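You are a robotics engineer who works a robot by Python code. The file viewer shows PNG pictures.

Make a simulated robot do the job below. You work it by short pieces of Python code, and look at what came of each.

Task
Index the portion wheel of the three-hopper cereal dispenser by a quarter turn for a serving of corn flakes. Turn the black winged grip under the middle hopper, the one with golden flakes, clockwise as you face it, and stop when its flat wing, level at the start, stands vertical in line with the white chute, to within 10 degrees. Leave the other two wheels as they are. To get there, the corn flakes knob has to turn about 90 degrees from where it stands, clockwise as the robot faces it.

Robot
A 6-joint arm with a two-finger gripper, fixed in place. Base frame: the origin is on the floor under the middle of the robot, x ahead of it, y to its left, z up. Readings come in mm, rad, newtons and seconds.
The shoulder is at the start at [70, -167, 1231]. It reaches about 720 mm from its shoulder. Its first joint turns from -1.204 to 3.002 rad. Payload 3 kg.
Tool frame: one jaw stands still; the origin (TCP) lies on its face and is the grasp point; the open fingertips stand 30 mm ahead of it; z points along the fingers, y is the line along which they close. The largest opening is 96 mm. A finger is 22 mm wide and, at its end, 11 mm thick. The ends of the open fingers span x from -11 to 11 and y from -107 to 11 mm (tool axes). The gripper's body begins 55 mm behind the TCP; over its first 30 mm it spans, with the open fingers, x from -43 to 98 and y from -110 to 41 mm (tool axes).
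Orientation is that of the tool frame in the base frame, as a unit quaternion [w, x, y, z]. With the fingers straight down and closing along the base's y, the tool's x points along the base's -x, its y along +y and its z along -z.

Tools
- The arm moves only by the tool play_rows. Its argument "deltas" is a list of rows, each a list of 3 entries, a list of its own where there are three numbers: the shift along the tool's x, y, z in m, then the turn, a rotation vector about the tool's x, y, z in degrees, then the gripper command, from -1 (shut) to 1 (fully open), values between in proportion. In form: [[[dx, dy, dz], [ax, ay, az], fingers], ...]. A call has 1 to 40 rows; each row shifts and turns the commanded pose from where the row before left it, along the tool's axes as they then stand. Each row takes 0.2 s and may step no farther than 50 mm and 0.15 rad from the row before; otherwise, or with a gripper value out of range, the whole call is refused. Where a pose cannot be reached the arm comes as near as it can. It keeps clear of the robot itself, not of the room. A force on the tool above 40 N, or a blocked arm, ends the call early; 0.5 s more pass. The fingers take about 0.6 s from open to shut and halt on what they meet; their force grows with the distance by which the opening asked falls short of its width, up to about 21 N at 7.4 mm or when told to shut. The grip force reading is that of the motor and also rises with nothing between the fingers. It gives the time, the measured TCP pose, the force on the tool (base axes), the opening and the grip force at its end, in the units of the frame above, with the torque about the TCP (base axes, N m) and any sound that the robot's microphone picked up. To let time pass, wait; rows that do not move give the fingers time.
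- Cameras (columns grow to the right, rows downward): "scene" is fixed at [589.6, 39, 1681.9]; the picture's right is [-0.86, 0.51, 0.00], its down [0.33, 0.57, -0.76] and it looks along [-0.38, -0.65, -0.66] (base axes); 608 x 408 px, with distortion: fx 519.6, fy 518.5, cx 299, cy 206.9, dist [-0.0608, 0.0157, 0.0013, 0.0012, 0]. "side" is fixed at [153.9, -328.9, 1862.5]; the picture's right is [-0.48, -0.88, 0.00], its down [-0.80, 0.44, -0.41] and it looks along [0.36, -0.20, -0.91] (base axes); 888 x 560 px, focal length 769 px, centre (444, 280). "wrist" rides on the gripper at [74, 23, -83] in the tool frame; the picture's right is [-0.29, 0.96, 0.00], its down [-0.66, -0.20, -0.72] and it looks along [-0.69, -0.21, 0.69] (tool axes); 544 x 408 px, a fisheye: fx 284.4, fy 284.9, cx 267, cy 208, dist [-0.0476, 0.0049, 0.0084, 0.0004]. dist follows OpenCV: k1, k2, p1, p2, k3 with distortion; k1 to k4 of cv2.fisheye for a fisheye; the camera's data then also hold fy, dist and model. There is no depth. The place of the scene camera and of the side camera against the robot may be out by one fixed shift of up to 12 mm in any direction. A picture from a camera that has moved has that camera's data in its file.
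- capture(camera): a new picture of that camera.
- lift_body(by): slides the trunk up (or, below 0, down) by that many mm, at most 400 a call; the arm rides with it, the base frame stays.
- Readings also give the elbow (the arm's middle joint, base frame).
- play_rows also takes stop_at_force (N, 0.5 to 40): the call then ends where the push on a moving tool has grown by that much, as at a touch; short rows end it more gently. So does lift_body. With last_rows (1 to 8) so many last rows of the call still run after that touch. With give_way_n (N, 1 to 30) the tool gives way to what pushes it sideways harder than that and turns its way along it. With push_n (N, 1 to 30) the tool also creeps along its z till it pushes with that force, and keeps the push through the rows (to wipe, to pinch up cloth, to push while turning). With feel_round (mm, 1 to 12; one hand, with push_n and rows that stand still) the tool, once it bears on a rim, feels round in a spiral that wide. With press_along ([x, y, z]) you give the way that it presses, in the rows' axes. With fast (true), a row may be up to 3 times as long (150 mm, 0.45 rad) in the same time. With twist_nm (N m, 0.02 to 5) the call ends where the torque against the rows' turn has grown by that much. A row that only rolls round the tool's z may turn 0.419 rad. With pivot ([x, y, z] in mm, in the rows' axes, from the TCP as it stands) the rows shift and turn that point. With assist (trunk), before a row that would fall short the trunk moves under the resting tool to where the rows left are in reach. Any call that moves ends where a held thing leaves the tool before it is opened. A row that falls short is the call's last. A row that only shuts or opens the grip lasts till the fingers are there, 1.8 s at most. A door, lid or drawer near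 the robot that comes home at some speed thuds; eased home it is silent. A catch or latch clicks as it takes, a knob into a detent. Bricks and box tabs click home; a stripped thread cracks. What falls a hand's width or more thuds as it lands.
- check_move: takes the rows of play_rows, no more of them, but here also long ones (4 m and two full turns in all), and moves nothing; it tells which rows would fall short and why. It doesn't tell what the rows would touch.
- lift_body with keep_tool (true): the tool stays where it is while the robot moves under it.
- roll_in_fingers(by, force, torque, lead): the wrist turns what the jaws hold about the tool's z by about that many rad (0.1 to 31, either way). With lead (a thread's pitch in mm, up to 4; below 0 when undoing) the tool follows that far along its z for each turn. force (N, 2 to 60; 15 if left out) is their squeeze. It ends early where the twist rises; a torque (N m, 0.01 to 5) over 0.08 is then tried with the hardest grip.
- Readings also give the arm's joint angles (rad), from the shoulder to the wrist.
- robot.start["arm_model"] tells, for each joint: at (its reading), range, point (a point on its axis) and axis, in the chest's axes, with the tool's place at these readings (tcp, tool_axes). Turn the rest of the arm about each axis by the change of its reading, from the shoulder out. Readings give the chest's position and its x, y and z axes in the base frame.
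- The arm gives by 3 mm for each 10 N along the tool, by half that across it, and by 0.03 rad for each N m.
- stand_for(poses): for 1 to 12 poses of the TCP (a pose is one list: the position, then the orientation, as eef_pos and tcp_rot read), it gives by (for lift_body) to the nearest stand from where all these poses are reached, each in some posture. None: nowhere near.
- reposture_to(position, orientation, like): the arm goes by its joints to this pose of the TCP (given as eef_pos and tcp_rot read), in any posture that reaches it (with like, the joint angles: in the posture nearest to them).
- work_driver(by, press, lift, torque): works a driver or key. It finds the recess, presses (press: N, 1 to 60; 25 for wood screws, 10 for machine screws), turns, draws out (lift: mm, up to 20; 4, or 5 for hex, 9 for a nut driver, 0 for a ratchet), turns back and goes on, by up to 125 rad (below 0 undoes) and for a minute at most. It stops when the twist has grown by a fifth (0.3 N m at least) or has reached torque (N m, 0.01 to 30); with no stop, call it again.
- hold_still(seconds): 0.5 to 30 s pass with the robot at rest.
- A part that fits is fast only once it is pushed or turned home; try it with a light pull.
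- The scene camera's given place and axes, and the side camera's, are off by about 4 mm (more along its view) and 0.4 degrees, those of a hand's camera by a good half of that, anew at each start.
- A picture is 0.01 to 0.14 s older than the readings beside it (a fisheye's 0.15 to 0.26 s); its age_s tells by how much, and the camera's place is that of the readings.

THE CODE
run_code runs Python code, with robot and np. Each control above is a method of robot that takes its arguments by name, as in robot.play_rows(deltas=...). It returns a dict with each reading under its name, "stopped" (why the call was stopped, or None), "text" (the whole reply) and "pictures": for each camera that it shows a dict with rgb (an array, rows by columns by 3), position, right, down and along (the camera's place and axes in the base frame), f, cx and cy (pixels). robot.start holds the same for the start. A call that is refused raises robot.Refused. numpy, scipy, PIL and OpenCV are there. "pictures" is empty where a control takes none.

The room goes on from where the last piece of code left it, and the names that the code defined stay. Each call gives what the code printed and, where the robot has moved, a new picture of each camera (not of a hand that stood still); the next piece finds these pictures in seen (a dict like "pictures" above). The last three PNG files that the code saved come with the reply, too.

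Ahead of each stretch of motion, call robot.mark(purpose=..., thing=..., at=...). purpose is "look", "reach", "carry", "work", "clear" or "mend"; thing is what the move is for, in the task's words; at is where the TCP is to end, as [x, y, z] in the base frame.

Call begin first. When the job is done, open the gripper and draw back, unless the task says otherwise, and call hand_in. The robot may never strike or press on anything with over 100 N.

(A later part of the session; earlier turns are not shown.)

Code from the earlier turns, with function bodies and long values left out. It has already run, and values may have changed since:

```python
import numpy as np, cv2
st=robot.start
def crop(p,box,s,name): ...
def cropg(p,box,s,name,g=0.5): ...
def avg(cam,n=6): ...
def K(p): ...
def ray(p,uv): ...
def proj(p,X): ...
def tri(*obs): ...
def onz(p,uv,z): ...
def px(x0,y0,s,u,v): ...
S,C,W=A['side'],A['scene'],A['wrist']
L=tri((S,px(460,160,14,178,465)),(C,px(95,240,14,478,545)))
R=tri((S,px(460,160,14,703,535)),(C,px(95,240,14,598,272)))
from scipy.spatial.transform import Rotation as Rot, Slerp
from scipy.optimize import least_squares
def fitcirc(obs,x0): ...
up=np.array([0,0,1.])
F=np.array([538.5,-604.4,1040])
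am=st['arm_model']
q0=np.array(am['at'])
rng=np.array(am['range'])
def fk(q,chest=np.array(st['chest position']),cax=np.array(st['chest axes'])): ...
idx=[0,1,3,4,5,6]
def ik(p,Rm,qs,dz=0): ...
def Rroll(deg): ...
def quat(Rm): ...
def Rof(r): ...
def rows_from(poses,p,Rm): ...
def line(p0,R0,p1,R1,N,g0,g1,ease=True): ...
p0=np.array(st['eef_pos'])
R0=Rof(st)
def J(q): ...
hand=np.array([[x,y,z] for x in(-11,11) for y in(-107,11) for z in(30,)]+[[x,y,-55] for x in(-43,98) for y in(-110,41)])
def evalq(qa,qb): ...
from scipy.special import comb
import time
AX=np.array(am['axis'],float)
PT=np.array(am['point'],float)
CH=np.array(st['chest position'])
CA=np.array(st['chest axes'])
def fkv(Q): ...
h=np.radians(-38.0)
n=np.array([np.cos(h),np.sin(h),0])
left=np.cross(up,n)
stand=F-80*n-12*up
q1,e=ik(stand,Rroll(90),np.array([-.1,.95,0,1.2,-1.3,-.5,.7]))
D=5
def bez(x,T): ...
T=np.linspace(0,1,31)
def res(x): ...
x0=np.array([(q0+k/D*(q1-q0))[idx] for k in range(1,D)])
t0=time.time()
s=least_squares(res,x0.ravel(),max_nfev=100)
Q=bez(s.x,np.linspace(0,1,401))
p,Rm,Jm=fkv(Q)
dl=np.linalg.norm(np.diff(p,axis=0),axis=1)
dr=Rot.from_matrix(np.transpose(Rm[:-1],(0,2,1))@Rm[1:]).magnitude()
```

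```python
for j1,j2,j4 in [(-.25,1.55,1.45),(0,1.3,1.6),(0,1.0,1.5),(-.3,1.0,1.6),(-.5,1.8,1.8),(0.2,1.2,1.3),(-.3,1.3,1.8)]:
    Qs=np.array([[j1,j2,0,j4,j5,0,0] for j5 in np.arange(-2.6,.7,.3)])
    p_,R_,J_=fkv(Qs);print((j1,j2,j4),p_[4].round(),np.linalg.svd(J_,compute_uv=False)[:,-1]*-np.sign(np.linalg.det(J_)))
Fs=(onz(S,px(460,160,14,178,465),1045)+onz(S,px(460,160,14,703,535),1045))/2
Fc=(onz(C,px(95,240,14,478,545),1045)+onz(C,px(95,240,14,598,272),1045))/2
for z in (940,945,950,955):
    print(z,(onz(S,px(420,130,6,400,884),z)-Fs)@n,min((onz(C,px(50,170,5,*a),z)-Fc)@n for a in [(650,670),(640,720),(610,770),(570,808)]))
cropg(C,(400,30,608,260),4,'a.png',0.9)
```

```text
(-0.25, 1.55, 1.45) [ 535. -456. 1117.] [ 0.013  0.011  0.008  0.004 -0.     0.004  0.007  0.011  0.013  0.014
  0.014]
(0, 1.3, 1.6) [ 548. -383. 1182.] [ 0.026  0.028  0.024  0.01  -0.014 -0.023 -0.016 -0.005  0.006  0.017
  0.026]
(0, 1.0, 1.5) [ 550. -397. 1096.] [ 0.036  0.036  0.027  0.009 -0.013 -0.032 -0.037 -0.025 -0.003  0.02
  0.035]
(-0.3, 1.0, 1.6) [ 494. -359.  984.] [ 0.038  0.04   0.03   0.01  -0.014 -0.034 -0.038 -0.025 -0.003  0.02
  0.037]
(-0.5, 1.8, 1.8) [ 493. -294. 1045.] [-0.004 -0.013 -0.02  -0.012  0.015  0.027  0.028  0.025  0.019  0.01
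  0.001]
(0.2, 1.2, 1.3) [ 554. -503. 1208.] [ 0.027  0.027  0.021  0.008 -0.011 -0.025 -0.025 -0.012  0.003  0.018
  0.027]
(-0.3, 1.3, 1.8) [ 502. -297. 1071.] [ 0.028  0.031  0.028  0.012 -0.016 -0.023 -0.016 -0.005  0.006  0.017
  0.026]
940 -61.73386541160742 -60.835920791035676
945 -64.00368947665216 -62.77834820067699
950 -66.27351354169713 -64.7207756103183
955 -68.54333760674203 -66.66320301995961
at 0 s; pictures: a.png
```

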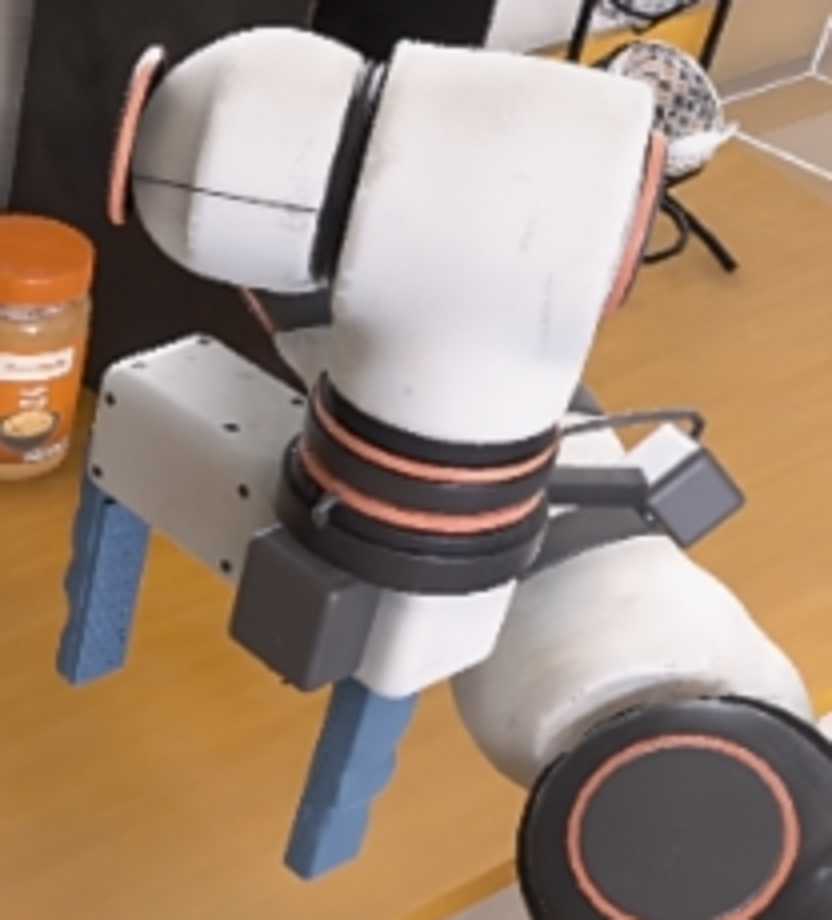

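```python
stand=F-80*n+15*up
q1,e=ik(stand,Rroll(-90),np.array([-.1,.95,0,1.2,-1.3,-.5,-2.4]));print(q1,e)
T=np.linspace(0,1,81)
def res(x):
    Q=bez(x,T);p,Rm,Jm=fkv(Q)
    sv=np.linalg.svd(Jm,compute_uv=False)[:,-1]*-np.sign(np.linalg.det(Jm))
    dr=Rot.from_matrix(np.transpose(Rm[:-1],(0,2,1))@Rm[1:]).as_rotvec()
    H=p[:,None]+np.einsum('nij,kj->nki',Rm,hand)
    return np.r_[np.diff(p,axis=0).ravel()/120,dr.ravel(),0.35*np.diff(Q,axis=0).ravel(),15*np.maximum(0,0.03-sv),np.maximum(0,((H-F)@n).max(1)+49)/20,np.maximum(0,944-H[:,:,2].min(1))/20,10*np.maximum(0,Q[2:,5]-1.98),10*np.maximum(0,-2.85-Q[:,6]),10*np.maximum(0,-2.7-Q[:,4])]
cands=[]
for d5,d2 in ((-1.2,0),(0,.4),(1.5,0)):
    x0=np.array([(q0+k/D*(q1-q0))[idx] for k in range(1,D)]);x0[:,3]+=d5;x0[:,1]+=d2
    s=least_squares(res,x0.ravel(),max_nfev=80)
    Q=bez(s.x,np.linspace(0,1,401));p,Rm,Jm=fkv(Q)
    dl=np.linalg.norm(np.diff(p,axis=0),axis=1);dr=Rot.from_matrix(np.transpose(Rm[:-1],(0,2,1))@Rm[1:]).magnitude()
    sv=np.linalg.svd(Jm,compute_uv=False)[:,-1]*-np.sign(np.linalg.det(Jm))
    print('cost',s.cost,dl.sum(),np.degrees(dr.sum()),np.linalg.norm(p[-1]-p[0]),sv.min())
    for i in range(0,401,40): print(Q[i],p[i].round(),Rm[i][:,2].round(2),sv[i].round(3))
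    cands.append(s.x)
```

```text
[-0.217  1.056  0.     1.376 -0.991 -0.569 -2.541] 2.739749623352713e-13
cost 0.504904832117136 616.4439165946808 157.80870779340606 484.98539363082966 0.00022040171992011937
[ 0.814  2.     0.     2.203 -0.758  2.002 -2.509] [ 172. -240. 1264.] [ 0. -0. -1.] 0.163
[ 0.801  1.783  0.     2.104 -1.069  1.941 -2.452] [ 245. -265. 1255.] [ 0.23  0.03 -0.97] 0.101
[ 0.658  1.749  0.     2.002 -1.227  1.802 -2.418] [ 302. -285. 1239.] [ 0.3   0.04 -0.95] 0.081
[ 0.444  1.779  0.     1.881 -1.357  1.506 -2.323] [ 374. -315. 1215.] [ 0.43  0.02 -0.9 ] 0.082
[ 0.209  1.798  0.     1.746 -1.489  1.08  -2.167] [ 453. -359. 1188.] [ 0.63 -0.05 -0.78] 0.086
[-0.002  1.766  0.     1.615 -1.594  0.61  -2.002] [ 513. -402. 1165.] [ 0.82 -0.09 -0.57] 0.077
[-0.158  1.67   0.     1.508 -1.622  0.201 -1.902] [ 538. -433. 1142.] [ 0.93 -0.09 -0.34] 0.041
[-0.245  1.521  0.     1.44  -1.53  -0.069 -1.93 ] [ 534. -461. 1116.] [ 0.97 -0.14 -0.18] 0.02
[-0.264  1.345  0.     1.413 -1.32  -0.19  -2.103] [ 520. -485. 1086.] [ 0.96 -0.24 -0.12] 0.048
[-0.239  1.177  0.     1.409 -1.076 -0.269 -2.363] [ 508. -505. 1060.] [ 0.93 -0.35 -0.11] 0.064
[-0.217  1.056  0.     1.376 -0.991 -0.569 -2.541] [ 475. -555. 1055.] [ 0.79 -0.62  0.  ] 0.182
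cost 0.39668099619050295 619.2546907217047 161.3014852205026 484.98539363082966 0.0005434711017262791
[ 0.814  2.     0.     2.203 -0.758  2.002 -2.509] [ 172. -240. 1264.] [ 0. -0. -1.] 0.163
[ 0.64   2.097  0.     2.112 -0.845  1.81  -2.514] [ 226. -246. 1260.] [ 0.08  0.01 -1.  ] 0.191
[ 0.476  2.165  0.     2.014 -0.93   1.628 -2.512] [ 281. -264. 1253.] [ 0.16 -0.02 -0.99] 0.216
[ 0.321  2.206  0.     1.908 -1.029  1.44  -2.501] [ 338. -291. 1244.] [ 0.27 -0.08 -0.96] 0.235
[ 0.172  2.211  0.     1.8   -1.154  1.235 -2.479] [ 396. -327. 1230.] [ 0.39 -0.16 -0.91] 0.242
[ 0.03   2.164  0.     1.7   -1.299  0.998 -2.447] [ 450. -366. 1210.] [ 0.53 -0.21 -0.82] 0.228
[-0.098  2.054  0.     1.616 -1.447  0.723 -2.409] [ 496. -399. 1178.] [ 0.68 -0.2  -0.7 ] 0.19
[-0.206  1.874  0.     1.55  -1.562  0.41  -2.377] [ 524. -420. 1137.] [ 0.82 -0.13 -0.56] 0.124
[-0.277  1.628  0.     1.5   -1.583  0.071 -2.368] [ 531. -433. 1101.] [ 0.94 -0.08 -0.34] 0.024
[-0.291  1.34   0.     1.452 -1.43  -0.27  -2.41 ] [ 518. -467. 1086.] [ 0.98 -0.21 -0.06] 0.09
[-0.217  1.056  0.     1.376 -0.991 -0.569 -2.541] [ 475. -555. 1055.] [ 0.79 -0.62  0.  ] 0.182
cost 0.3306413899381039 623.9296397934073 232.30015395879278 484.98539363082966 0.02264214489064497
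[ 0.814  2.     0.     2.203 -0.758  2.002 -2.509] [ 172. -240. 1264.] [ 0. -0. -1.] 0.163
[ 0.441  1.916  0.     1.894 -0.774  1.906 -2.558] [ 249. -258. 1253.] [-0.13  0.28 -0.95] 0.178
[ 0.072  1.876  0.     1.618 -0.628  1.77  -2.613] [ 315. -278. 1217.] [-0.18  0.57 -0.8 ] 0.183
[-0.225  1.845  0.     1.452 -0.369  1.564 -2.663] [ 375. -292. 1181.] [-0.02  0.79 -0.61] 0.171
[-0.414  1.795  0.     1.415 -0.063  1.279 -2.708] [ 435. -309. 1157.] [ 0.29  0.86 -0.41] 0.144
[-0.487  1.704  0.     1.481  0.217  0.923 -2.752] [ 486. -343. 1138.] [ 0.63  0.74 -0.25] 0.104
[-0.457  1.566  0.     1.598  0.394  0.519 -2.798] [ 515. -381. 1111.] [ 0.85  0.48 -0.2 ] 0.054
[-0.359  1.388  0.     1.699  0.401  0.109 -2.839] [ 523. -410. 1079.] [ 0.94  0.21 -0.26] 0.023
[-0.243  1.202  0.     1.721  0.186 -0.255 -2.847] [ 522. -446. 1060.] [ 0.95 -0.08 -0.32] 0.044
[-0.173  1.063  0.     1.618 -0.28  -0.506 -2.775] [ 506. -506. 1058.] [ 0.87 -0.44 -0.24] 0.097
[-0.217  1.056  0.     1.376 -0.991 -0.569 -2.541] [ 475. -555. 1055.] [ 0.79 -0.62  0.  ] 0.182
at 0 s; pictures: none, as the robot has not moved
```

```python
def path_poses(x,N,g1=-0.15):
    Q=bez(x,np.linspace(0,1,801));p,Rm,Jm=fkv(Q)
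    dl=np.linalg.norm(np.diff(p,axis=0),axis=1);dr=Rot.from_matrix(np.transpose(Rm[:-1],(0,2,1))@Rm[1:]).magnitude()
    w=np.sqrt((dl/300)**2+dr**2+.3*np.abs(np.diff(Q,axis=0)).max(1)**2);cs=np.r_[0,np.cumsum(w)];cs/=cs[-1]
    t=np.arange(1,N+1)/N;sN=.5*t+.5*(3*t*t-2*t**3);tt=np.interp(sN,cs,np.linspace(0,1,801))
    pp,RR,_=fkv(bez(x,tt));off=p0-p[0]
    return [(pp[i]+off*max(0,1-4*t[i]),Rot.from_matrix(RR[i]).as_matrix(),1+(g1-1)*min(1,max(0,(t[i]-.3)/.4))) for i in range(N)]
def track(ps,sub=4,off=np.zeros(3),lam=.01):
    q=q0.copy();pa,Ra=fk(q0)[:2];worst=0;vmax=0
    for pb,Rb,g in ps:
        qq=q.copy()
        for pt,Rt,_ in line(pa,Ra,pb+off,Rb,sub,0,0,False):
            for it in range(5):
                p_,R_,J_=fkv(q[None]);e=np.r_[(pt-p_[0])/300,Rot.from_matrix(Rt@R_[0].T).as_rotvec()]
                q[idx]+=np.clip(np.linalg.solve(J_[0].T@J_[0]+lam**2*np.eye(6),J_[0].T@e),-.1,.1);q=np.clip(q,rng[:,0],rng[:,1])
            worst=max(worst,np.linalg.norm(e))
        vmax=max(vmax,np.abs(q-qq).max());pa,Ra=pb+off,Rb
    return bool(np.abs(q-q1).max()<.2),round(float(worst),3),round(float(vmax),2)
lin=np.array([(q0+k/D*(q1-q0))[idx] for k in range(1,D)]).ravel()
for nm,x in [('lin',lin),('c0',cands[0]),('c1',cands[1]),('c2',cands[2])]:
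    ps=path_poses(x,36);rows=rows_from(ps,p0,R0)
    print(nm,max(np.linalg.norm(r[0]) for r in rows),np.radians(max(np.linalg.norm(r[1]) for r in rows)),[track(ps,off=np.array(o)) for o in [(0,0,0),(3,0,0),(-3,0,0),(0,3,0),(0,-3,0),(0,0,3),(0,0,-3)]])
    G=F-17*n+5*up
    print('   ',robot.check_move(deltas=rows_from(ps+[(G,Rroll(-90),0),(G,Rroll(0),0),(G-80*n,Rroll(0),0)],p0,R0))['text'])
```

```text
lin 0.026575092277722017 0.10587679938675859 [(True, 0.001, 0.1), (True, 0.854, 0.41), (False, 1.891, 0.13), (True, 0.593, 0.35), (True, 0.005, 0.46), (True, 0.547, 0.43), (True, 0.012, 0.22)]
    would fall short: row 24 (row 24: joint 6 at its end (1 is at the shoulder); short by 9.0 mm and 0.035 rad; another posture of the arm reaches the last pose; with assist the robot looks for a place from which the rows are in reach)
c0 0.023672285941714173 0.10267773834359353 [(True, 0.005, 0.14), (False, 0.003, 0.14), (False, 1.625, 0.12), (False, 0.753, 1.1), (True, 0.308, 0.59), (False, 0.73, 1.36), (False, 0.017, 0.14)]
    every row is in reach
c1 0.0283221777397682 0.11676424438747444 [(True, 0.001, 0.12), (False, 0.005, 0.17), (False, 0.913, 1.61), (False, 0.81, 1.63), (True, 0.584, 0.44), (True, 0.032, 0.24), (False, 0.0, 0.16)]
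    would fall short: row 37, 38 (row 37: joint 1 at its end (1 is at the shoulder); short by 31.0 mm and 0.0 rad; another posture of the arm reaches the last pose; with assist the robot looks for a place from which the rows are in reach)
c2 0.02317915287381556 0.14797695771490696 [(True, 0.0, 0.18), (True, 0.079, 0.21), (True, 0.011, 0.16), (True, 0.0, 0.18), (True, 0.02, 0.18), (True, 0.0, 0.17), (True, 0.003, 0.19)]
    every row is in reach
at 0 s; pictures: scene, wrist, side
```

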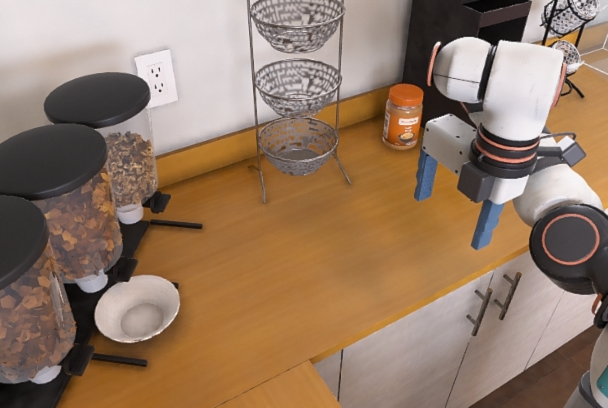

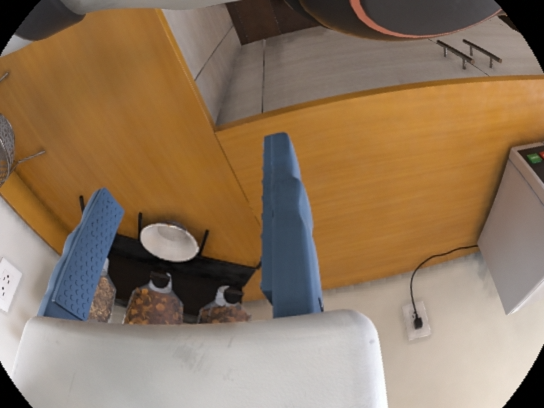

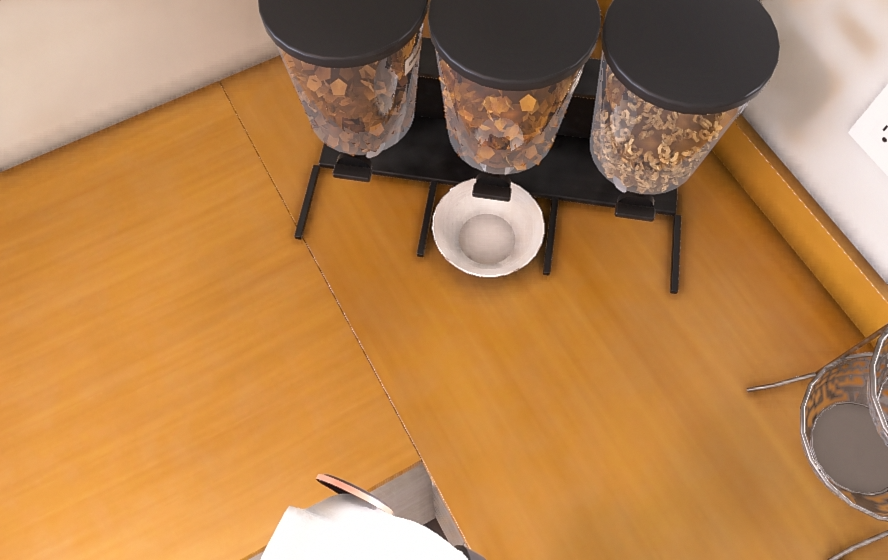

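```python
Tt=np.linspace(0,1,60);Qold=bez(cands[2],Tt)
D=8
B=np.stack([comb(D,k)*Tt**k*(1-Tt)**(D-k) for k in range(D+1)],1)
x0=np.linalg.lstsq(B[:,1:-1],(Qold-np.outer(B[:,0],q0)-np.outer(B[:,-1],q1))[:,idx],rcond=None)[0].ravel()
def res(x):
    Q=bez(x,T);p,Rm,Jm=fkv(Q)
    sv=np.linalg.svd(Jm,compute_uv=False)[:,-1]*-np.sign(np.linalg.det(Jm))
    dr=Rot.from_matrix(np.transpose(Rm[:-1],(0,2,1))@Rm[1:]).as_rotvec()
    H=p[:,None]+np.einsum('nij,kj->nki',Rm,hand)
    return np.r_[np.diff(p,axis=0).ravel()/130,1.3*dr.ravel(),0.35*np.diff(Q,axis=0).ravel(),3*np.diff(Q,2,axis=0).ravel(),25*np.maximum(0,0.03-sv),np.maximum(0,((H-F)@n).max(1)+49)/20,np.maximum(0,944-H[:,:,2].min(1))/20,10*np.maximum(0,Q[2:,5]-1.98),10*np.maximum(0,-2.8-Q[:,6])]
s=least_squares(res,x0,max_nfev=120);xb=s.x
Q=bez(xb,np.linspace(0,1,401));p,Rm,Jm=fkv(Q)
dl=np.linalg.norm(np.diff(p,axis=0),axis=1);dr=Rot.from_matrix(np.transpose(Rm[:-1],(0,2,1))@Rm[1:]).magnitude()
sv=np.linalg.svd(Jm,compute_uv=False)[:,-1]*-np.sign(np.linalg.det(Jm))
print('cost',s.cost,dl.sum(),np.degrees(dr.sum()),sv.min())
for i in range(0,401,25): print(Q[i],p[i].round(),Rm[i][:,2].round(2),sv[i].round(3),fk(Q[i])[2][3].round())
ps=path_poses(xb,36,-0.25);rows=rows_from(ps,p0,R0)
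print(max(np.linalg.norm(r[0]) for r in rows),np.radians(max(np.linalg.norm(r[1]) for r in rows)),[track(ps,off=np.array(o)) for o in [(0,0,0),(3,0,0),(-3,0,0),(0,3,0),(0,-3,0),(0,0,3),(0,0,-3)]])
print(robot.check_move(deltas=rows_from(ps+[(G,Rroll(-90),0),(G,Rroll(0),0),(G-80*n,Rroll(0),0)],p0,R0))['text'])
```

```text
cost 0.3937656260538518 635.4792329072906 234.7643532163144 0.024771048700296432
[ 0.814  2.     0.     2.203 -0.758  2.002 -2.509] [ 172. -240. 1264.] [ 0. -0. -1.] 0.163 [   9. -406. 1327.]
[ 0.607  1.918  0.     2.066 -0.815  1.927 -2.452] [ 219. -245. 1252.] [-0.06  0.14 -0.99] 0.158 [  41. -414. 1321.]
[ 0.428  1.858  0.     1.919 -0.818  1.83  -2.433] [ 264. -251. 1238.] [-0.08  0.31 -0.95] 0.153 [  64. -419. 1311.]
[ 0.246  1.828  0.     1.762 -0.759  1.714 -2.444] [ 309. -260. 1223.] [-0.07  0.48 -0.87] 0.154 [  80. -421. 1303.]
[ 0.052  1.82   0.     1.618 -0.638  1.584 -2.48 ] [ 350. -273. 1203.] [-0.01  0.63 -0.78] 0.157 [  94. -422. 1298.]
[-0.141  1.821  0.     1.518 -0.461  1.44  -2.533] [ 388. -283. 1182.] [ 0.08  0.74 -0.66] 0.158 [ 106. -422. 1292.]
[-0.311  1.814  0.     1.48  -0.244  1.277 -2.594] [ 423. -290. 1162.] [ 0.22  0.82 -0.53] 0.152 [ 115. -422. 1283.]
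[-0.435  1.784  0.     1.506 -0.01   1.09  -2.655] [ 455. -297. 1146.] [ 0.39  0.83 -0.39] 0.136 [ 118. -424. 1270.]
[-0.497  1.722  0.     1.58   0.212  0.871 -2.71 ] [ 482. -309. 1131.] [ 0.58  0.77 -0.26] 0.109 [ 113. -427. 1253.]
[-0.494  1.625  0.     1.677  0.386  0.621 -2.754] [ 502. -328. 1116.] [ 0.75  0.63 -0.19] 0.072 [ 101. -430. 1231.]
[-0.437  1.499  0.     1.766  0.48   0.35  -2.783] [ 514. -346. 1099.] [ 0.86  0.47 -0.19] 0.038 [  87. -429. 1203.]
[-0.35   1.36   0.     1.82   0.463  0.078 -2.798] [ 521. -365. 1085.] [ 0.93  0.3  -0.23] 0.025 [  77. -424. 1170.]
[-0.263  1.227  0.     1.823  0.323 -0.166 -2.799] [ 525. -393. 1074.] [ 0.96  0.11 -0.28] 0.037 [  73. -415. 1139.]
[-0.205  1.122  0.     1.771  0.065 -0.355 -2.783] [ 523. -434. 1066.] [ 0.95 -0.13 -0.29] 0.059 [  73. -404. 1115.]
[-0.19   1.063  0.     1.672 -0.279 -0.469 -2.746] [ 511. -479. 1061.] [ 0.9  -0.36 -0.23] 0.083 [  73. -397. 1101.]
[-0.208  1.049  0.     1.54  -0.654 -0.519 -2.673] [ 495. -516. 1058.] [ 0.85 -0.52 -0.13] 0.119 [  70. -395. 1098.]
[-0.217  1.056  0.     1.376 -0.991 -0.569 -2.541] [ 475. -555. 1055.] [ 0.79 -0.62  0.  ] 0.182 [  69. -396. 1099.]
0.024197053250978533 0.15423456066471983 [(True, 0.0, 0.18), (True, 0.024, 0.21), (True, 0.009, 0.16), (True, 0.0, 0.18), (True, 0.018, 0.18), (True, 0.0, 0.17), (True, 0.001, 0.19)]
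every row is in reach
at 0 s; pictures: scene, wrist, side
```

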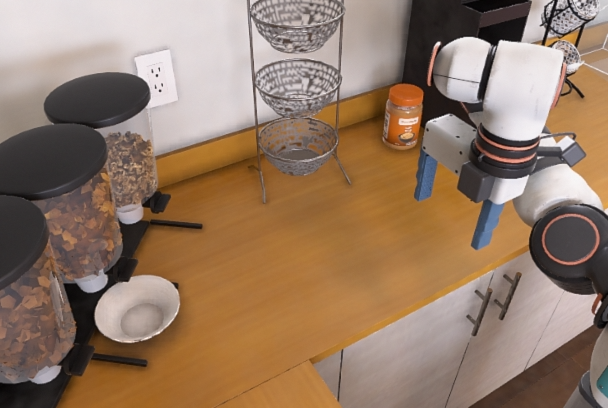

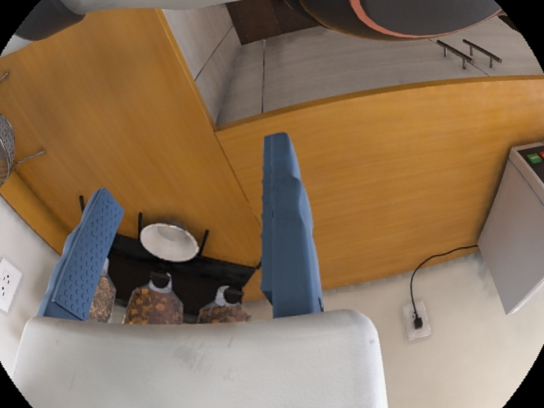

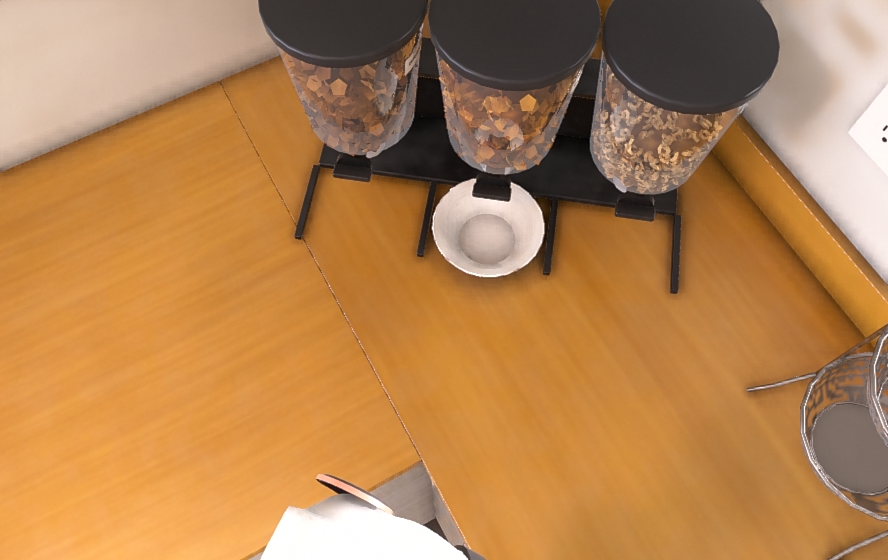

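```python
from scipy.interpolate import CubicSpline
alts=[]
for mid in ([-.05,1.15,0,1.3,-2.2,0,-1.4],[-.2,1.2,0,1.4,-2.0,0,-1.5]):
    Qold=CubicSpline([0,.3,.7,1],[q0,[.4,1.6,0,1.8,-1.7,1.4,-1.9],mid,q1])(Tt)
    x0=np.linalg.lstsq(B[:,1:-1],(Qold-np.outer(B[:,0],q0)-np.outer(B[:,-1],q1))[:,idx],rcond=None)[0].ravel()
    s=least_squares(res,x0,max_nfev=120);xa=s.x;alts.append(xa)
    Q=bez(xa,np.linspace(0,1,401));p,Rm,Jm=fkv(Q)
    dl=np.linalg.norm(np.diff(p,axis=0),axis=1);dr=Rot.from_matrix(np.transpose(Rm[:-1],(0,2,1))@Rm[1:]).magnitude()
    sv=np.linalg.svd(Jm,compute_uv=False)[:,-1]*-np.sign(np.linalg.det(Jm))
    print('cost',s.cost,dl.sum(),np.degrees(dr.sum()),sv.min())
    for i in range(0,401,25): print(Q[i],p[i].round(),Rm[i][:,2].round(2),sv[i].round(3),fk(Q[i])[2][3].round())
    ps=path_poses(xa,34,-0.25);rows=rows_from(ps,p0,R0)
    print(max(np.linalg.norm(r[0]) for r in rows),np.radians(max(np.linalg.norm(r[1]) for r in rows)),[track(ps,off=np.array(o)) for o in [(0,0,0),(3,0,0),(-3,0,0),(0,3,0),(0,-3,0),(0,0,3),(0,0,-3)]])
    print(robot.check_move(deltas=rows_from(ps+[(G,Rroll(-90),0),(G,Rroll(0),0),(G-80*n,Rroll(0),0)],p0,R0))['text'])
```

```text
cost 0.9465115219516399 583.8080352463325 178.08474825129153 -0.0003766631189613407
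[ 0.814  2.     0.     2.203 -0.758  2.002 -2.509] [ 172. -240. 1264.] [ 0. -0. -1.] 0.163 [   9. -406. 1327.]
[ 0.696  1.864  0.     2.14  -1.036  1.951 -2.396] [ 231. -266. 1238.] [ 0.09 -0.04 -0.99] 0.12 [  42. -419. 1307.]
[ 0.599  1.81   0.     2.08  -1.276  1.896 -2.317] [ 278. -297. 1218.] [ 0.17 -0.13 -0.98] 0.088 [  57. -422. 1298.]
[ 0.479  1.767  0.     2.008 -1.453  1.79  -2.246] [ 321. -323. 1193.] [ 0.22 -0.18 -0.96] 0.063 [  71. -425. 1290.]
[ 0.314  1.736  0.     1.908 -1.573  1.579 -2.164] [ 370. -346. 1158.] [ 0.3  -0.17 -0.94] 0.048 [  83. -426. 1281.]
[ 0.113  1.723  0.     1.781 -1.647  1.26  -2.065] [ 422. -374. 1115.] [ 0.42 -0.15 -0.9 ] 0.044 [  93. -427. 1274.]
[-0.089  1.725  0.     1.641 -1.68   0.884 -1.956] [ 465. -411. 1079.] [ 0.57 -0.16 -0.81] 0.05 [ 101. -427. 1269.]
[-0.252  1.722  0.     1.515 -1.674  0.521 -1.851] [ 495. -447. 1061.] [ 0.72 -0.17 -0.67] 0.057 [ 106. -427. 1263.]
[-0.345  1.687  0.     1.422 -1.637  0.232 -1.769] [ 511. -474. 1060.] [ 0.83 -0.19 -0.52] 0.049 [ 106. -428. 1251.]
[-0.363  1.604  0.     1.37  -1.584  0.038 -1.727] [ 515. -491. 1065.] [ 0.9  -0.2  -0.38] 0.013 [  99. -430. 1230.]
[-0.322  1.475  0.     1.355 -1.531 -0.084 -1.737] [ 515. -499. 1068.] [ 0.94 -0.22 -0.25] 0.028 [  88. -429. 1199.]
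[-0.259  1.319  0.     1.36  -1.49  -0.183 -1.802] [ 514. -497. 1068.] [ 0.96 -0.26 -0.13] 0.062 [  80. -422. 1161.]
[-0.209  1.171  0.     1.369 -1.456 -0.305 -1.916] [ 511. -495. 1066.] [ 0.95 -0.32 -0.01] 0.103 [  75. -409. 1126.]
[-0.194  1.065  0.     1.372 -1.405 -0.458 -2.063] [ 500. -504. 1065.] [ 0.9  -0.43  0.09] 0.152 [  72. -397. 1102.]
[-0.206  1.023  0.     1.373 -1.299 -0.592 -2.225] [ 482. -524. 1063.] [ 0.83 -0.55  0.13] 0.188 [  69. -391. 1092.]
[-0.218  1.033  0.     1.381 -1.128 -0.631 -2.384] [ 473. -545. 1062.] [ 0.78 -0.62  0.09] 0.198 [  68. -393. 1094.]
[-0.217  1.056  0.     1.376 -0.991 -0.569 -2.541] [ 475. -555. 1055.] [ 0.79 -0.62  0.  ] 0.182 [  69. -396. 1099.]
0.03017784079175869 0.13794546731958848 [(True, 0.004, 0.16), (False, 0.028, 0.33), (False, 0.898, 0.97), (False, 0.959, 1.2), (False, 1.892, 0.79), (False, 0.952, 1.39), (False, 0.016, 0.22)]
every row is in reach
cost 0.9920846473440391 620.2106335004125 168.22562157020582 -0.0004740937038178071
[ 0.814  2.     0.     2.203 -0.758  2.002 -2.509] [ 172. -240. 1264.] [ 0. -0. -1.] 0.163 [   9. -406. 1327.]
[ 0.72   1.826  0.     2.182 -0.999  1.939 -2.366] [ 225. -252. 1235.] [ 0.09  0.   -1.  ] 0.111 [  47. -421. 1299.]
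[ 0.626  1.75   0.     2.152 -1.203  1.864 -2.272] [ 270. -266. 1211.] [ 0.18 -0.03 -0.98] 0.076 [  65. -426. 1286.]
[ 0.503  1.718  0.     2.088 -1.335  1.76  -2.194] [ 309. -280. 1188.] [ 0.22 -0.03 -0.98] 0.058 [  75. -427. 1278.]
[ 0.339  1.706  0.     2.    -1.424  1.571 -2.108] [ 352. -293. 1157.] [ 0.27 -0.   -0.96] 0.049 [  84. -428. 1274.]
[ 0.146  1.707  0.     1.905 -1.499  1.279 -2.004] [ 402. -309. 1119.] [ 0.39  0.03 -0.92] 0.047 [  92. -427. 1271.]
[-0.05   1.713  0.     1.814 -1.563  0.92  -1.89 ] [ 448. -330. 1083.] [ 0.55  0.04 -0.84] 0.048 [  99. -427. 1267.]
[-0.217  1.711  0.     1.73  -1.605  0.561 -1.785] [ 483. -350. 1060.] [ 0.7   0.04 -0.71] 0.05 [ 105. -427. 1261.]
[-0.329  1.685  0.     1.651 -1.614  0.266 -1.708] [ 504. -372. 1052.] [ 0.82  0.04 -0.57] 0.044 [ 105. -428. 1251.]
[-0.374  1.619  0.     1.574 -1.59   0.064 -1.676] [ 515. -400. 1055.] [ 0.91 -0.   -0.42] 0.02 [ 100. -430. 1233.]
[-0.355  1.51   0.     1.501 -1.548 -0.056 -1.695] [ 518. -433. 1061.] [ 0.95 -0.07 -0.3 ] 0.019 [  90. -429. 1207.]
[-0.294  1.365  0.     1.435 -1.51  -0.139 -1.766] [ 517. -463. 1063.] [ 0.97 -0.17 -0.18] 0.047 [  80. -424. 1172.]
[-0.224  1.209  0.     1.386 -1.482 -0.234 -1.881] [ 514. -484. 1061.] [ 0.96 -0.27 -0.07] 0.08 [  76. -413. 1135.]
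[-0.177  1.081  0.     1.362 -1.445 -0.364 -2.03 ] [ 508. -497. 1060.] [ 0.93 -0.38  0.04] 0.123 [  75. -399. 1105.]
[-0.173  1.017  0.     1.363 -1.354 -0.501 -2.202] [ 495. -512. 1062.] [ 0.87 -0.49  0.1 ] 0.164 [  73. -391. 1091.]
[-0.202  1.028  0.     1.377 -1.176 -0.576 -2.384] [ 481. -535. 1061.] [ 0.81 -0.57  0.08] 0.187 [  69. -392. 1093.]
[-0.217  1.056  0.     1.376 -0.991 -0.569 -2.541] [ 475. -555. 1055.] [ 0.79 -0.62  0.  ] 0.182 [  69. -396. 1099.]
0.02619320911946304 0.12083657333735444 [(True, 0.004, 0.16), (False, 0.007, 0.34), (False, 0.941, 1.41), (False, 0.936, 1.26), (False, 0.782, 0.68), (True, 0.012, 0.22), (False, 0.017, 0.18)]
every row is in reach
at 0 s; pictures: scene, wrist, side
```

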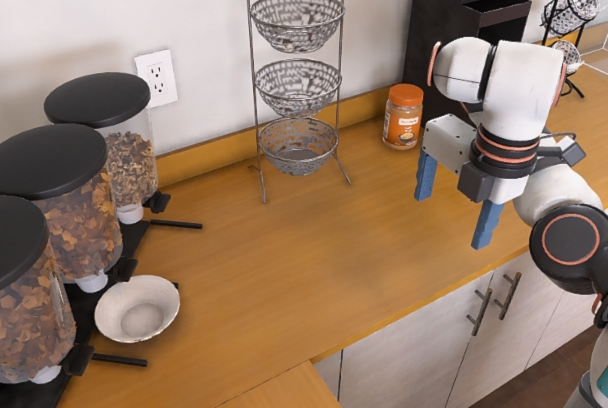

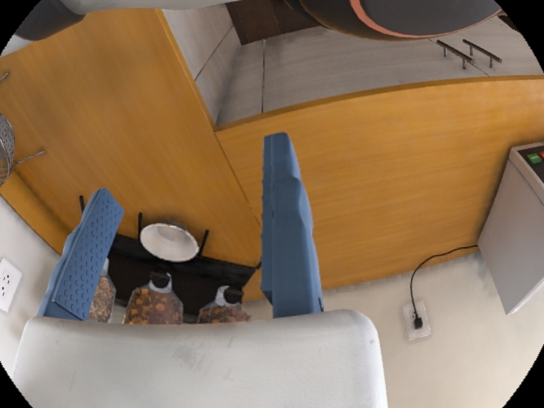

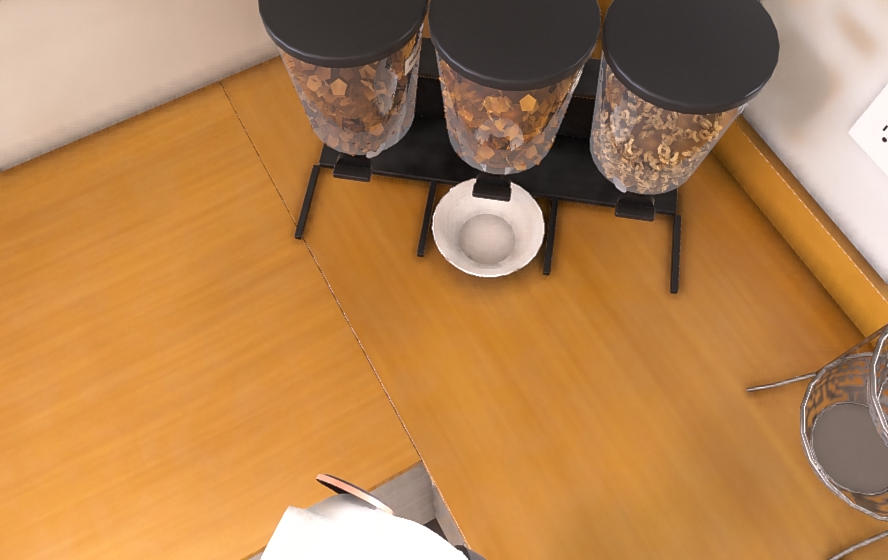

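```python
ps=path_poses(xb,38,-0.25);rows=rows_from(ps,p0,R0)
mx=np.radians(max(np.linalg.norm(r[1]) for r in rows));print(mx)
ck=robot.check_move(deltas=rows_from(ps+[(G,Rroll(-90),0),(G,Rroll(0),0)],p0,R0))['text'];print(ck)
if mx<.15 and 'every row' in ck:
    robot.mark(purpose="reach",thing="black winged grip under the middle hopper (corn flakes knob)",at=[float(v) for v in stand])
    r=robot.play_rows(deltas=rows);print(r['text'])
    cmd_p,cmd_R=ps[-1][0],ps[-1][1]
    print(np.array(r['eef_pos'])-cmd_p,np.degrees(Rot.from_matrix(cmd_R.T@Rof(r)).as_rotvec()))
```

```text
0.14627578182371126
every row is in reach
clock: 8.7
eef_pos: [476.2, -556.0, 1054.8]
tcp_rot: [0.636, 0.635, 0.311, 0.31]
ft_force: [-0.4, 0.5, 1.3]
ft_torque: [-0.02, 0.02, 0.03]
gripper_width: 35.7
finger_force: 0.1
joint angles: [-0.216, 1.054, 0.0, 1.386, -0.983, -0.574, -2.559]
elbow: [66.9, -394.2, 1097.7]
joints allow a turn about the tool's z of: [5.585, -0.349]
trunk travel left (down, up): [-809.0, 131.0]
chest position: [-0.2, -3.2, 1230.2]
chest axes: [[1.0, 0.0, -0.0001], [0.0, 1.0, 0.0028], [0.0001, -0.0028, 1.0]]
[ 0.741 -0.853 -0.2  ] [-0.037  0.079 -0.108]
at 9 s; pictures: scene, wrist, side
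```

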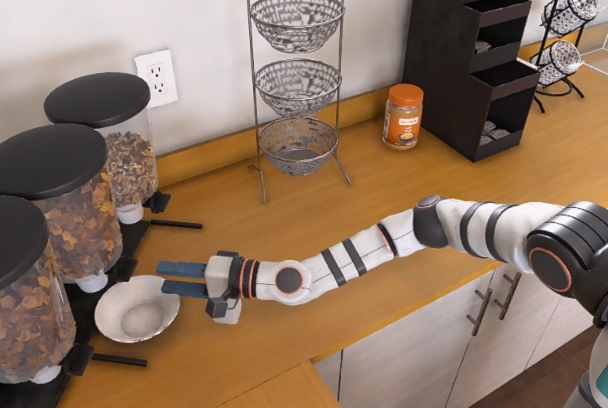

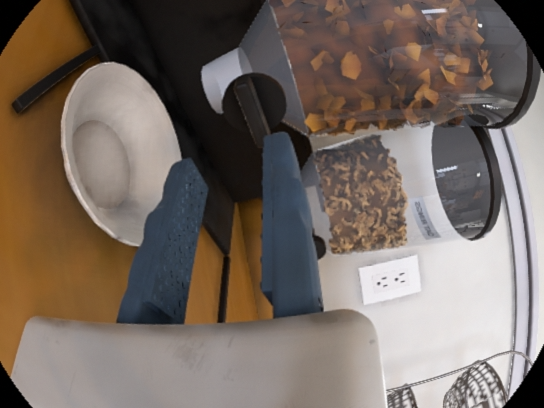

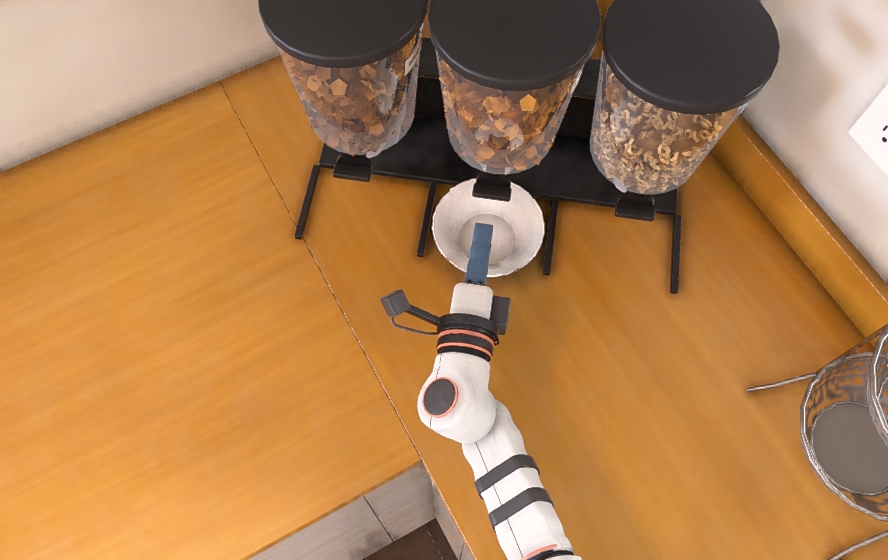

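```python
A2={c:avg(c) for c in ['side','scene','wrist']};S2,C2,W2=A2['side'],A2['scene'],A2['wrist']
p2=np.array(r['eef_pos']);R2=Rof(r)
cropg(W2,(205,60,305,165),9,'a.png',.45)
cropg(S2,(455,165,525,245),12,'b.png',.55)
cropg(C2,(105,245,195,310),12,'c.png',.55)
for nm,pt in dict(topL=(11,11,30),topR=(-11,11,30),faceL=(11,0,30),faceR=(-11,0,30),mvL=(11,-35.7,30),mvR=(-11,-35.7,30),mvLb=(11,-46.7,30)).items():
    X=p2+R2@np.array(pt);print(nm,(proj(W2,X)[0]+.5-(205,60))*9,(proj(S2,X)[0]+.5-(455,165))*12,(proj(C2,X)[0]+.5-(105,245))*12)
print((proj(W2,[L[0],R[0]])+.5-(205,60))*9)
```

```text
topL [707.469 571.445] [259.018 743.881] [584.504 261.923]
topR [811.716 902.16 ] [482.811 775.375] [638.759 143.517]
faceL [499.761 625.025] [254.985 796.32 ] [599.626 317.044]
faceR [621.258 946.859] [476.297 827.548] [653.105 198.618]
mvL [-116.914  807.091] [242.49  958.802] [647.065 489.493]
mvR [  45.526 1092.176] [456.112 989.2  ] [698.146 371.138]
mvLb [-282.727  862.117] [ 238.813 1006.625] [661.196 540.726]
[[347.649 152.224]
 [517.476 691.15 ]]
at 9 s; pictures: a.png, b.png, c.png
```

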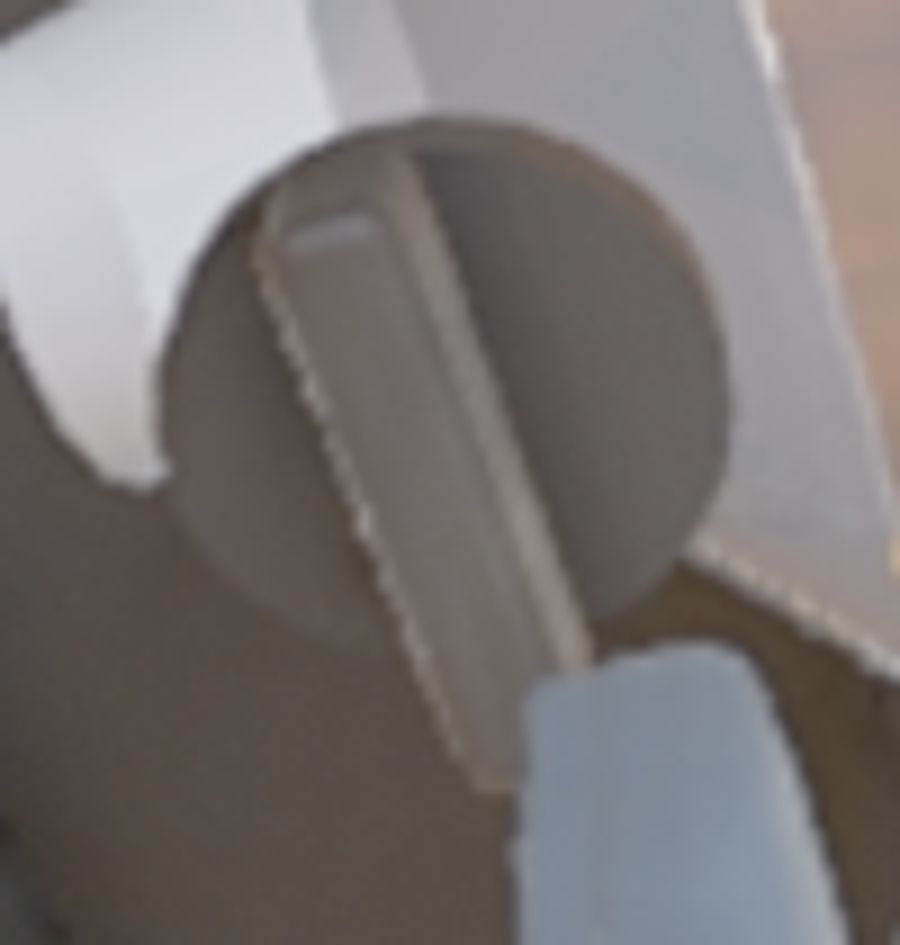

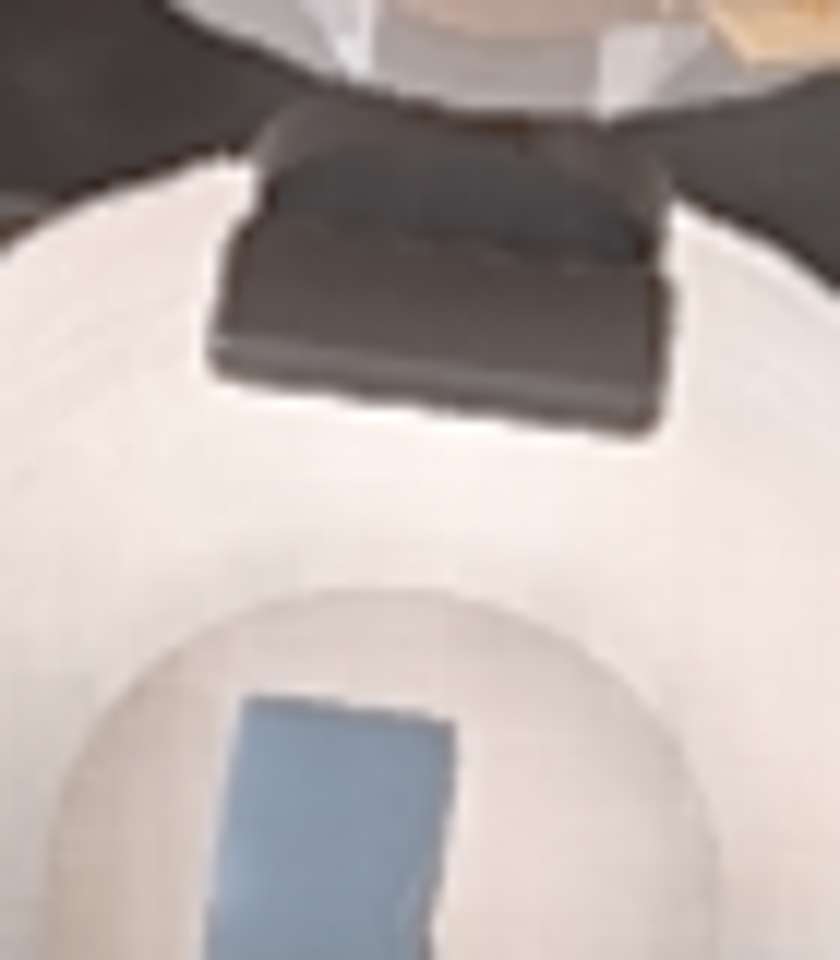

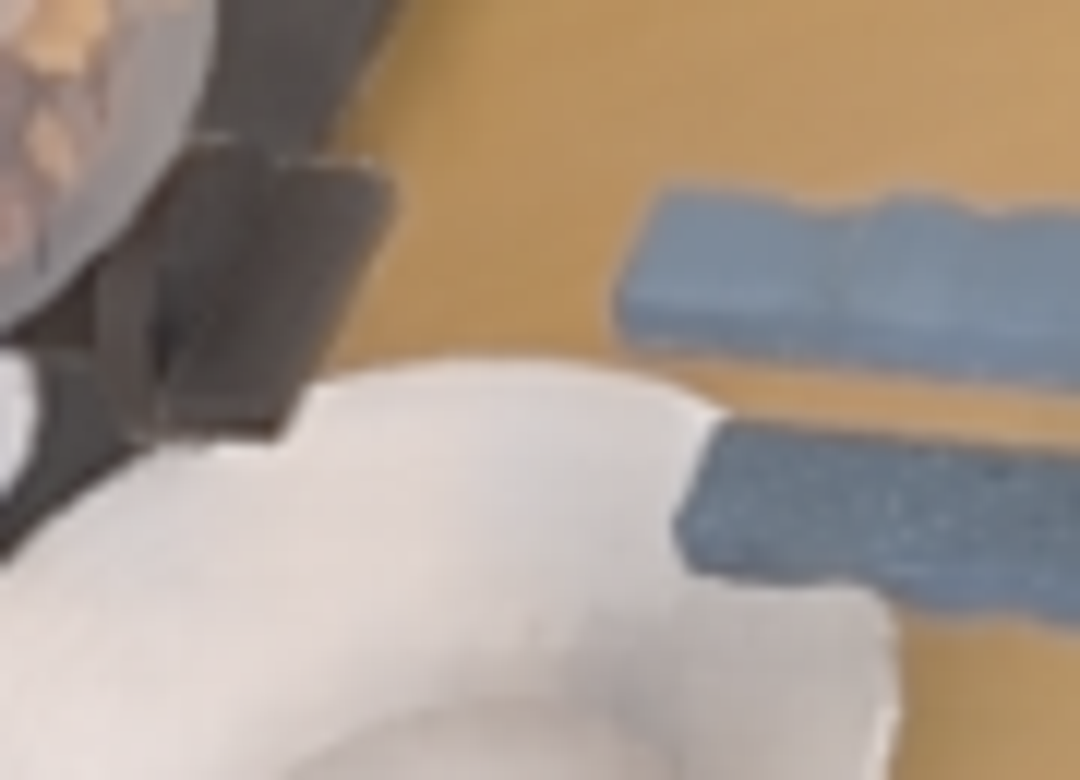

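```python
def corr(p,obs):
    M=np.eye(3)*0.05;b=np.zeros(3)
    for pt,uv in obs:
        X=p2+R2@np.array(pt);o,d=ray(p,uv);Q_=np.eye(3)-np.outer(d,d);M+=Q_;b+=Q_@(X-o)
    t=np.linalg.solve(M,b);q=dict(p);q['position']=np.array(p['position'])+t;print('shift (tool)',R2.T@t);return q
sb=lambda u,v:px(455,165,12,u,v);cb=lambda u,v:px(105,245,12,u,v);wb=lambda u,v:px(205,60,9,u,v)
Sc=corr(S2,[((11,11,30),sb(243,694)),((-11,11,30),sb(459,718))])
Cc=corr(C2,[((11,11,30),cb(610,290)),((-11,11,30),cb(664,182)),((11,0,30),cb(622,340)),((11,-35.7,30),cb(671,520)),((-11,-35.7,30),cb(722,418)),((11,-46.7,30),cb(688,572))])
Wc=corr(W2,[((11,11,30),wb(738,632)),((11,0,30),wb(525,685))])
def loc(X): return np.array([(X-F)@n,(X-F)@left,X[2]]).round(1)
pts=dict(
 topL=[(Sc,sb(210,340)),(Cc,cb(290,405)),(Wc,wb(400,205))],
 botL=[(Sc,sb(208,377)),(Cc,cb(280,442)),(Wc,wb(252,250))],
 topR=[(Sc,sb(665,398)),(Cc,cb(395,172))],
 botR=[(Sc,sb(660,440)),(Wc,wb(478,800))],
 backL=[(Sc,sb(236,222)),(Cc,cb(165,400)),(Wc,wb(412,148))],
 backR=[(Sc,sb(675,275)),(Cc,cb(280,165))])
for k,o in pts.items():
    X,e=tri(*o);print(k,loc(X),e,[loc(tri(o[i],o[j])[0]) for i in range(len(o)) for j in range(i)])
def onplane(p,uv,d0):
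    o,d=ray(p,uv);return o+d*((F+d0*n-o)@n)/(d@n)
for cam in (Wc,W2):
  for d0 in (15,18,21):
    E=np.array([loc(onplane(cam,wb(*a),d0)) for a in [(160,410),(175,500),(240,595),(330,640),(610,615),(690,540),(728,420),(715,320),(180,300)]])[:,1:]
    s=least_squares(lambda x:np.linalg.norm(E-x[:2],axis=1)-x[2],[0,1040,21]);print('disc',d0,s.x)
  print([loc(onplane(cam,wb(*a),0)) for a in [(265,290),(360,530),(455,755),(420,260),(490,460),(560,660)]])
print('bowl',[loc(onz(Sc,px(420,130,6,400,884),z)) for z in (940,945,950)],[loc(onz(Wc,(62,135),z)) for z in (940,945,950)])
b2=fitcirc([(Sc,px(420,130,6,*a)) for a in [(75,590),(748,600),(410,882),(185,355),(660,385),(160,785),(650,790)]]+[(Cc,px(50,170,5,*a)) for a in [(222,730),(650,670),(400,865),(480,524),(290,595),(600,560),(570,805),(270,820)]]+[(Wc,a) for a in [(61,135),(108,62),(160,100),(85,210),(125,243)]],[540,-600,950,70]);print(loc(b2[0][:3]),b2)
```

```text
shift (tool) [-2.623 -2.147 -4.261]
shift (tool) [-2.416  3.611  3.699]
shift (tool) [ 2.751 -0.586  1.775]
topL [  -2.    21.  1048.9] [1.6, 1.8, 0.8] [array([  -1.8,   20.4, 1048.2]), array([   0.1,   20.7, 1048.5]), array([  -4.5,   22.5, 1049.6])]
botL [   0.9   20.4 1038.4] [0.5, 0.7, 0.6] [array([   0.4,   20.4, 1039.4]), array([   1.8,   20.5, 1037.8]), array([   0.4,   20.6, 1038.5])]
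topR [   1.2  -26.  1044.8] [1.3, 1.3] [array([   1.2,  -26. , 1044.8])]
botR [   1.   -26.7 1038.5] [0.6, 0.6] [array([   1. ,  -26.7, 1038.5])]
backL [  14.6   20.5 1047.5] [0.7, 1.3, 0.9] [array([  15.8,   19.9, 1045. ]), array([  14.3,   20. , 1048.3]), array([  13.9,   21.2, 1048. ])]
backR [  17.3  -25.2 1044. ] [0.3, 0.3] [array([  17.3,  -25.2, 1044. ])]
disc 15 [  -1.937 1043.231   21.791]
disc 18 [  -3.256 1042.645   22.14 ]
disc 21 [  -4.63  1042.069   22.515]
[array([  -0. ,   18.1, 1038. ]), array([   0. ,   -1.9, 1037.8]), array([  -0. ,  -22.3, 1038.1]), array([  -0. ,   16.9, 1048.6]), array([   0. ,    0.7, 1048.3]), array([   0. ,  -16.6, 1048.1])]
disc 15 [  -5.515 1043.439   21.979]
disc 18 [  -6.837 1042.874   22.344]
disc 21 [  -8.184 1042.288   22.731]
[array([  -0. ,   14.7, 1038.2]), array([   0. ,   -5.5, 1038. ]), array([  -0. ,  -26.2, 1038.3]), array([  -0. ,   13.4, 1048.9]), array([  -0. ,   -2.9, 1048.6]), array([   0. ,  -20.4, 1048.3])]
bowl [array([-59.1, -10.7, 940. ]), array([-61.4, -10.8, 945. ]), array([-63.7, -10.9, 950. ])] [array([-38.8,  50.9, 940. ]), array([-43.3,  51.9, 945. ]), array([-47.7,  52.8, 950. ])]
[ 13.7  -2.1 943.2] (array([ 548.039, -614.455,  943.219,   76.371]), array([-1.8,  0.1, -2.1,  0.3,  1.4, -1.1, -2.6, -0.7, -0.2,  0.6,  0.2,
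        0.6, -0.4,  1.6, -2.2,  1.5,  0.6,  0.6,  2.3,  1.5]))
at 9 s; pictures: none, as the robot has not moved
```

```python
def at(d,l,z): 
    X=F+d*n+l*left;X[2]=z;return X
tgt=at(-17,-2.8,1051)
print(loc(p2))
rows=rows_from(line(p2,cmd_R,tgt,cmd_R,7,-.25,-.25),p2,cmd_R)
robot.mark(purpose="reach",thing="black winged grip under the middle hopper (corn flakes knob)",at=[float(v) for v in at(-17,-2.8,1048)])
r=robot.play_rows(deltas=rows,stop_at_force=6);print(r['text']);print(loc(np.array(r['eef_pos'])),np.degrees(Rot.from_matrix(cmd_R.T@Rof(r)).as_rotvec()))
A3={c:avg(c) for c in ['side','scene','wrist']};S3,C3,W3=A3['side'],A3['scene'],A3['wrist']
cropg(W3,(180,80,320,220),7,'a.png',.45)
cropg(S3,(455,160,525,230),12,'b.png',.55)
cropg(C3,(95,240,215,345),8,'c.png',.55)
```

```text
[ -78.9   -0.2 1054.8]
clock: 12.2
eef_pos: [524.7, -595.9, 1049.4]
tcp_rot: [0.635, 0.636, 0.311, 0.31]
ft_force: [0.4, -0.5, 0.1]
ft_torque: [-0.03, 0.0, 0.02]
gripper_width: 35.7
finger_force: 0.0
joint angles: [0.223, 0.888, 0.0, 0.946, -1.463, -0.258, -2.358]
elbow: [137.1, -372.2, 1075.9]
joints allow a turn about the tool's z of: [5.411, -0.698]
trunk travel left (down, up): [-809.0, 131.0]
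chest position: [0.2, -3.3, 1230.2]
chest axes: [[1.0, 0.0, -0.0005], [0.0, 1.0, 0.0029], [0.0005, -0.0029, 1.0]]
[ -16.1   -1.8 1049.4] [ 0.108  0.079 -0.037]
at 12 s; pictures: scene, wrist, side, a.png, b.png, c.png
```

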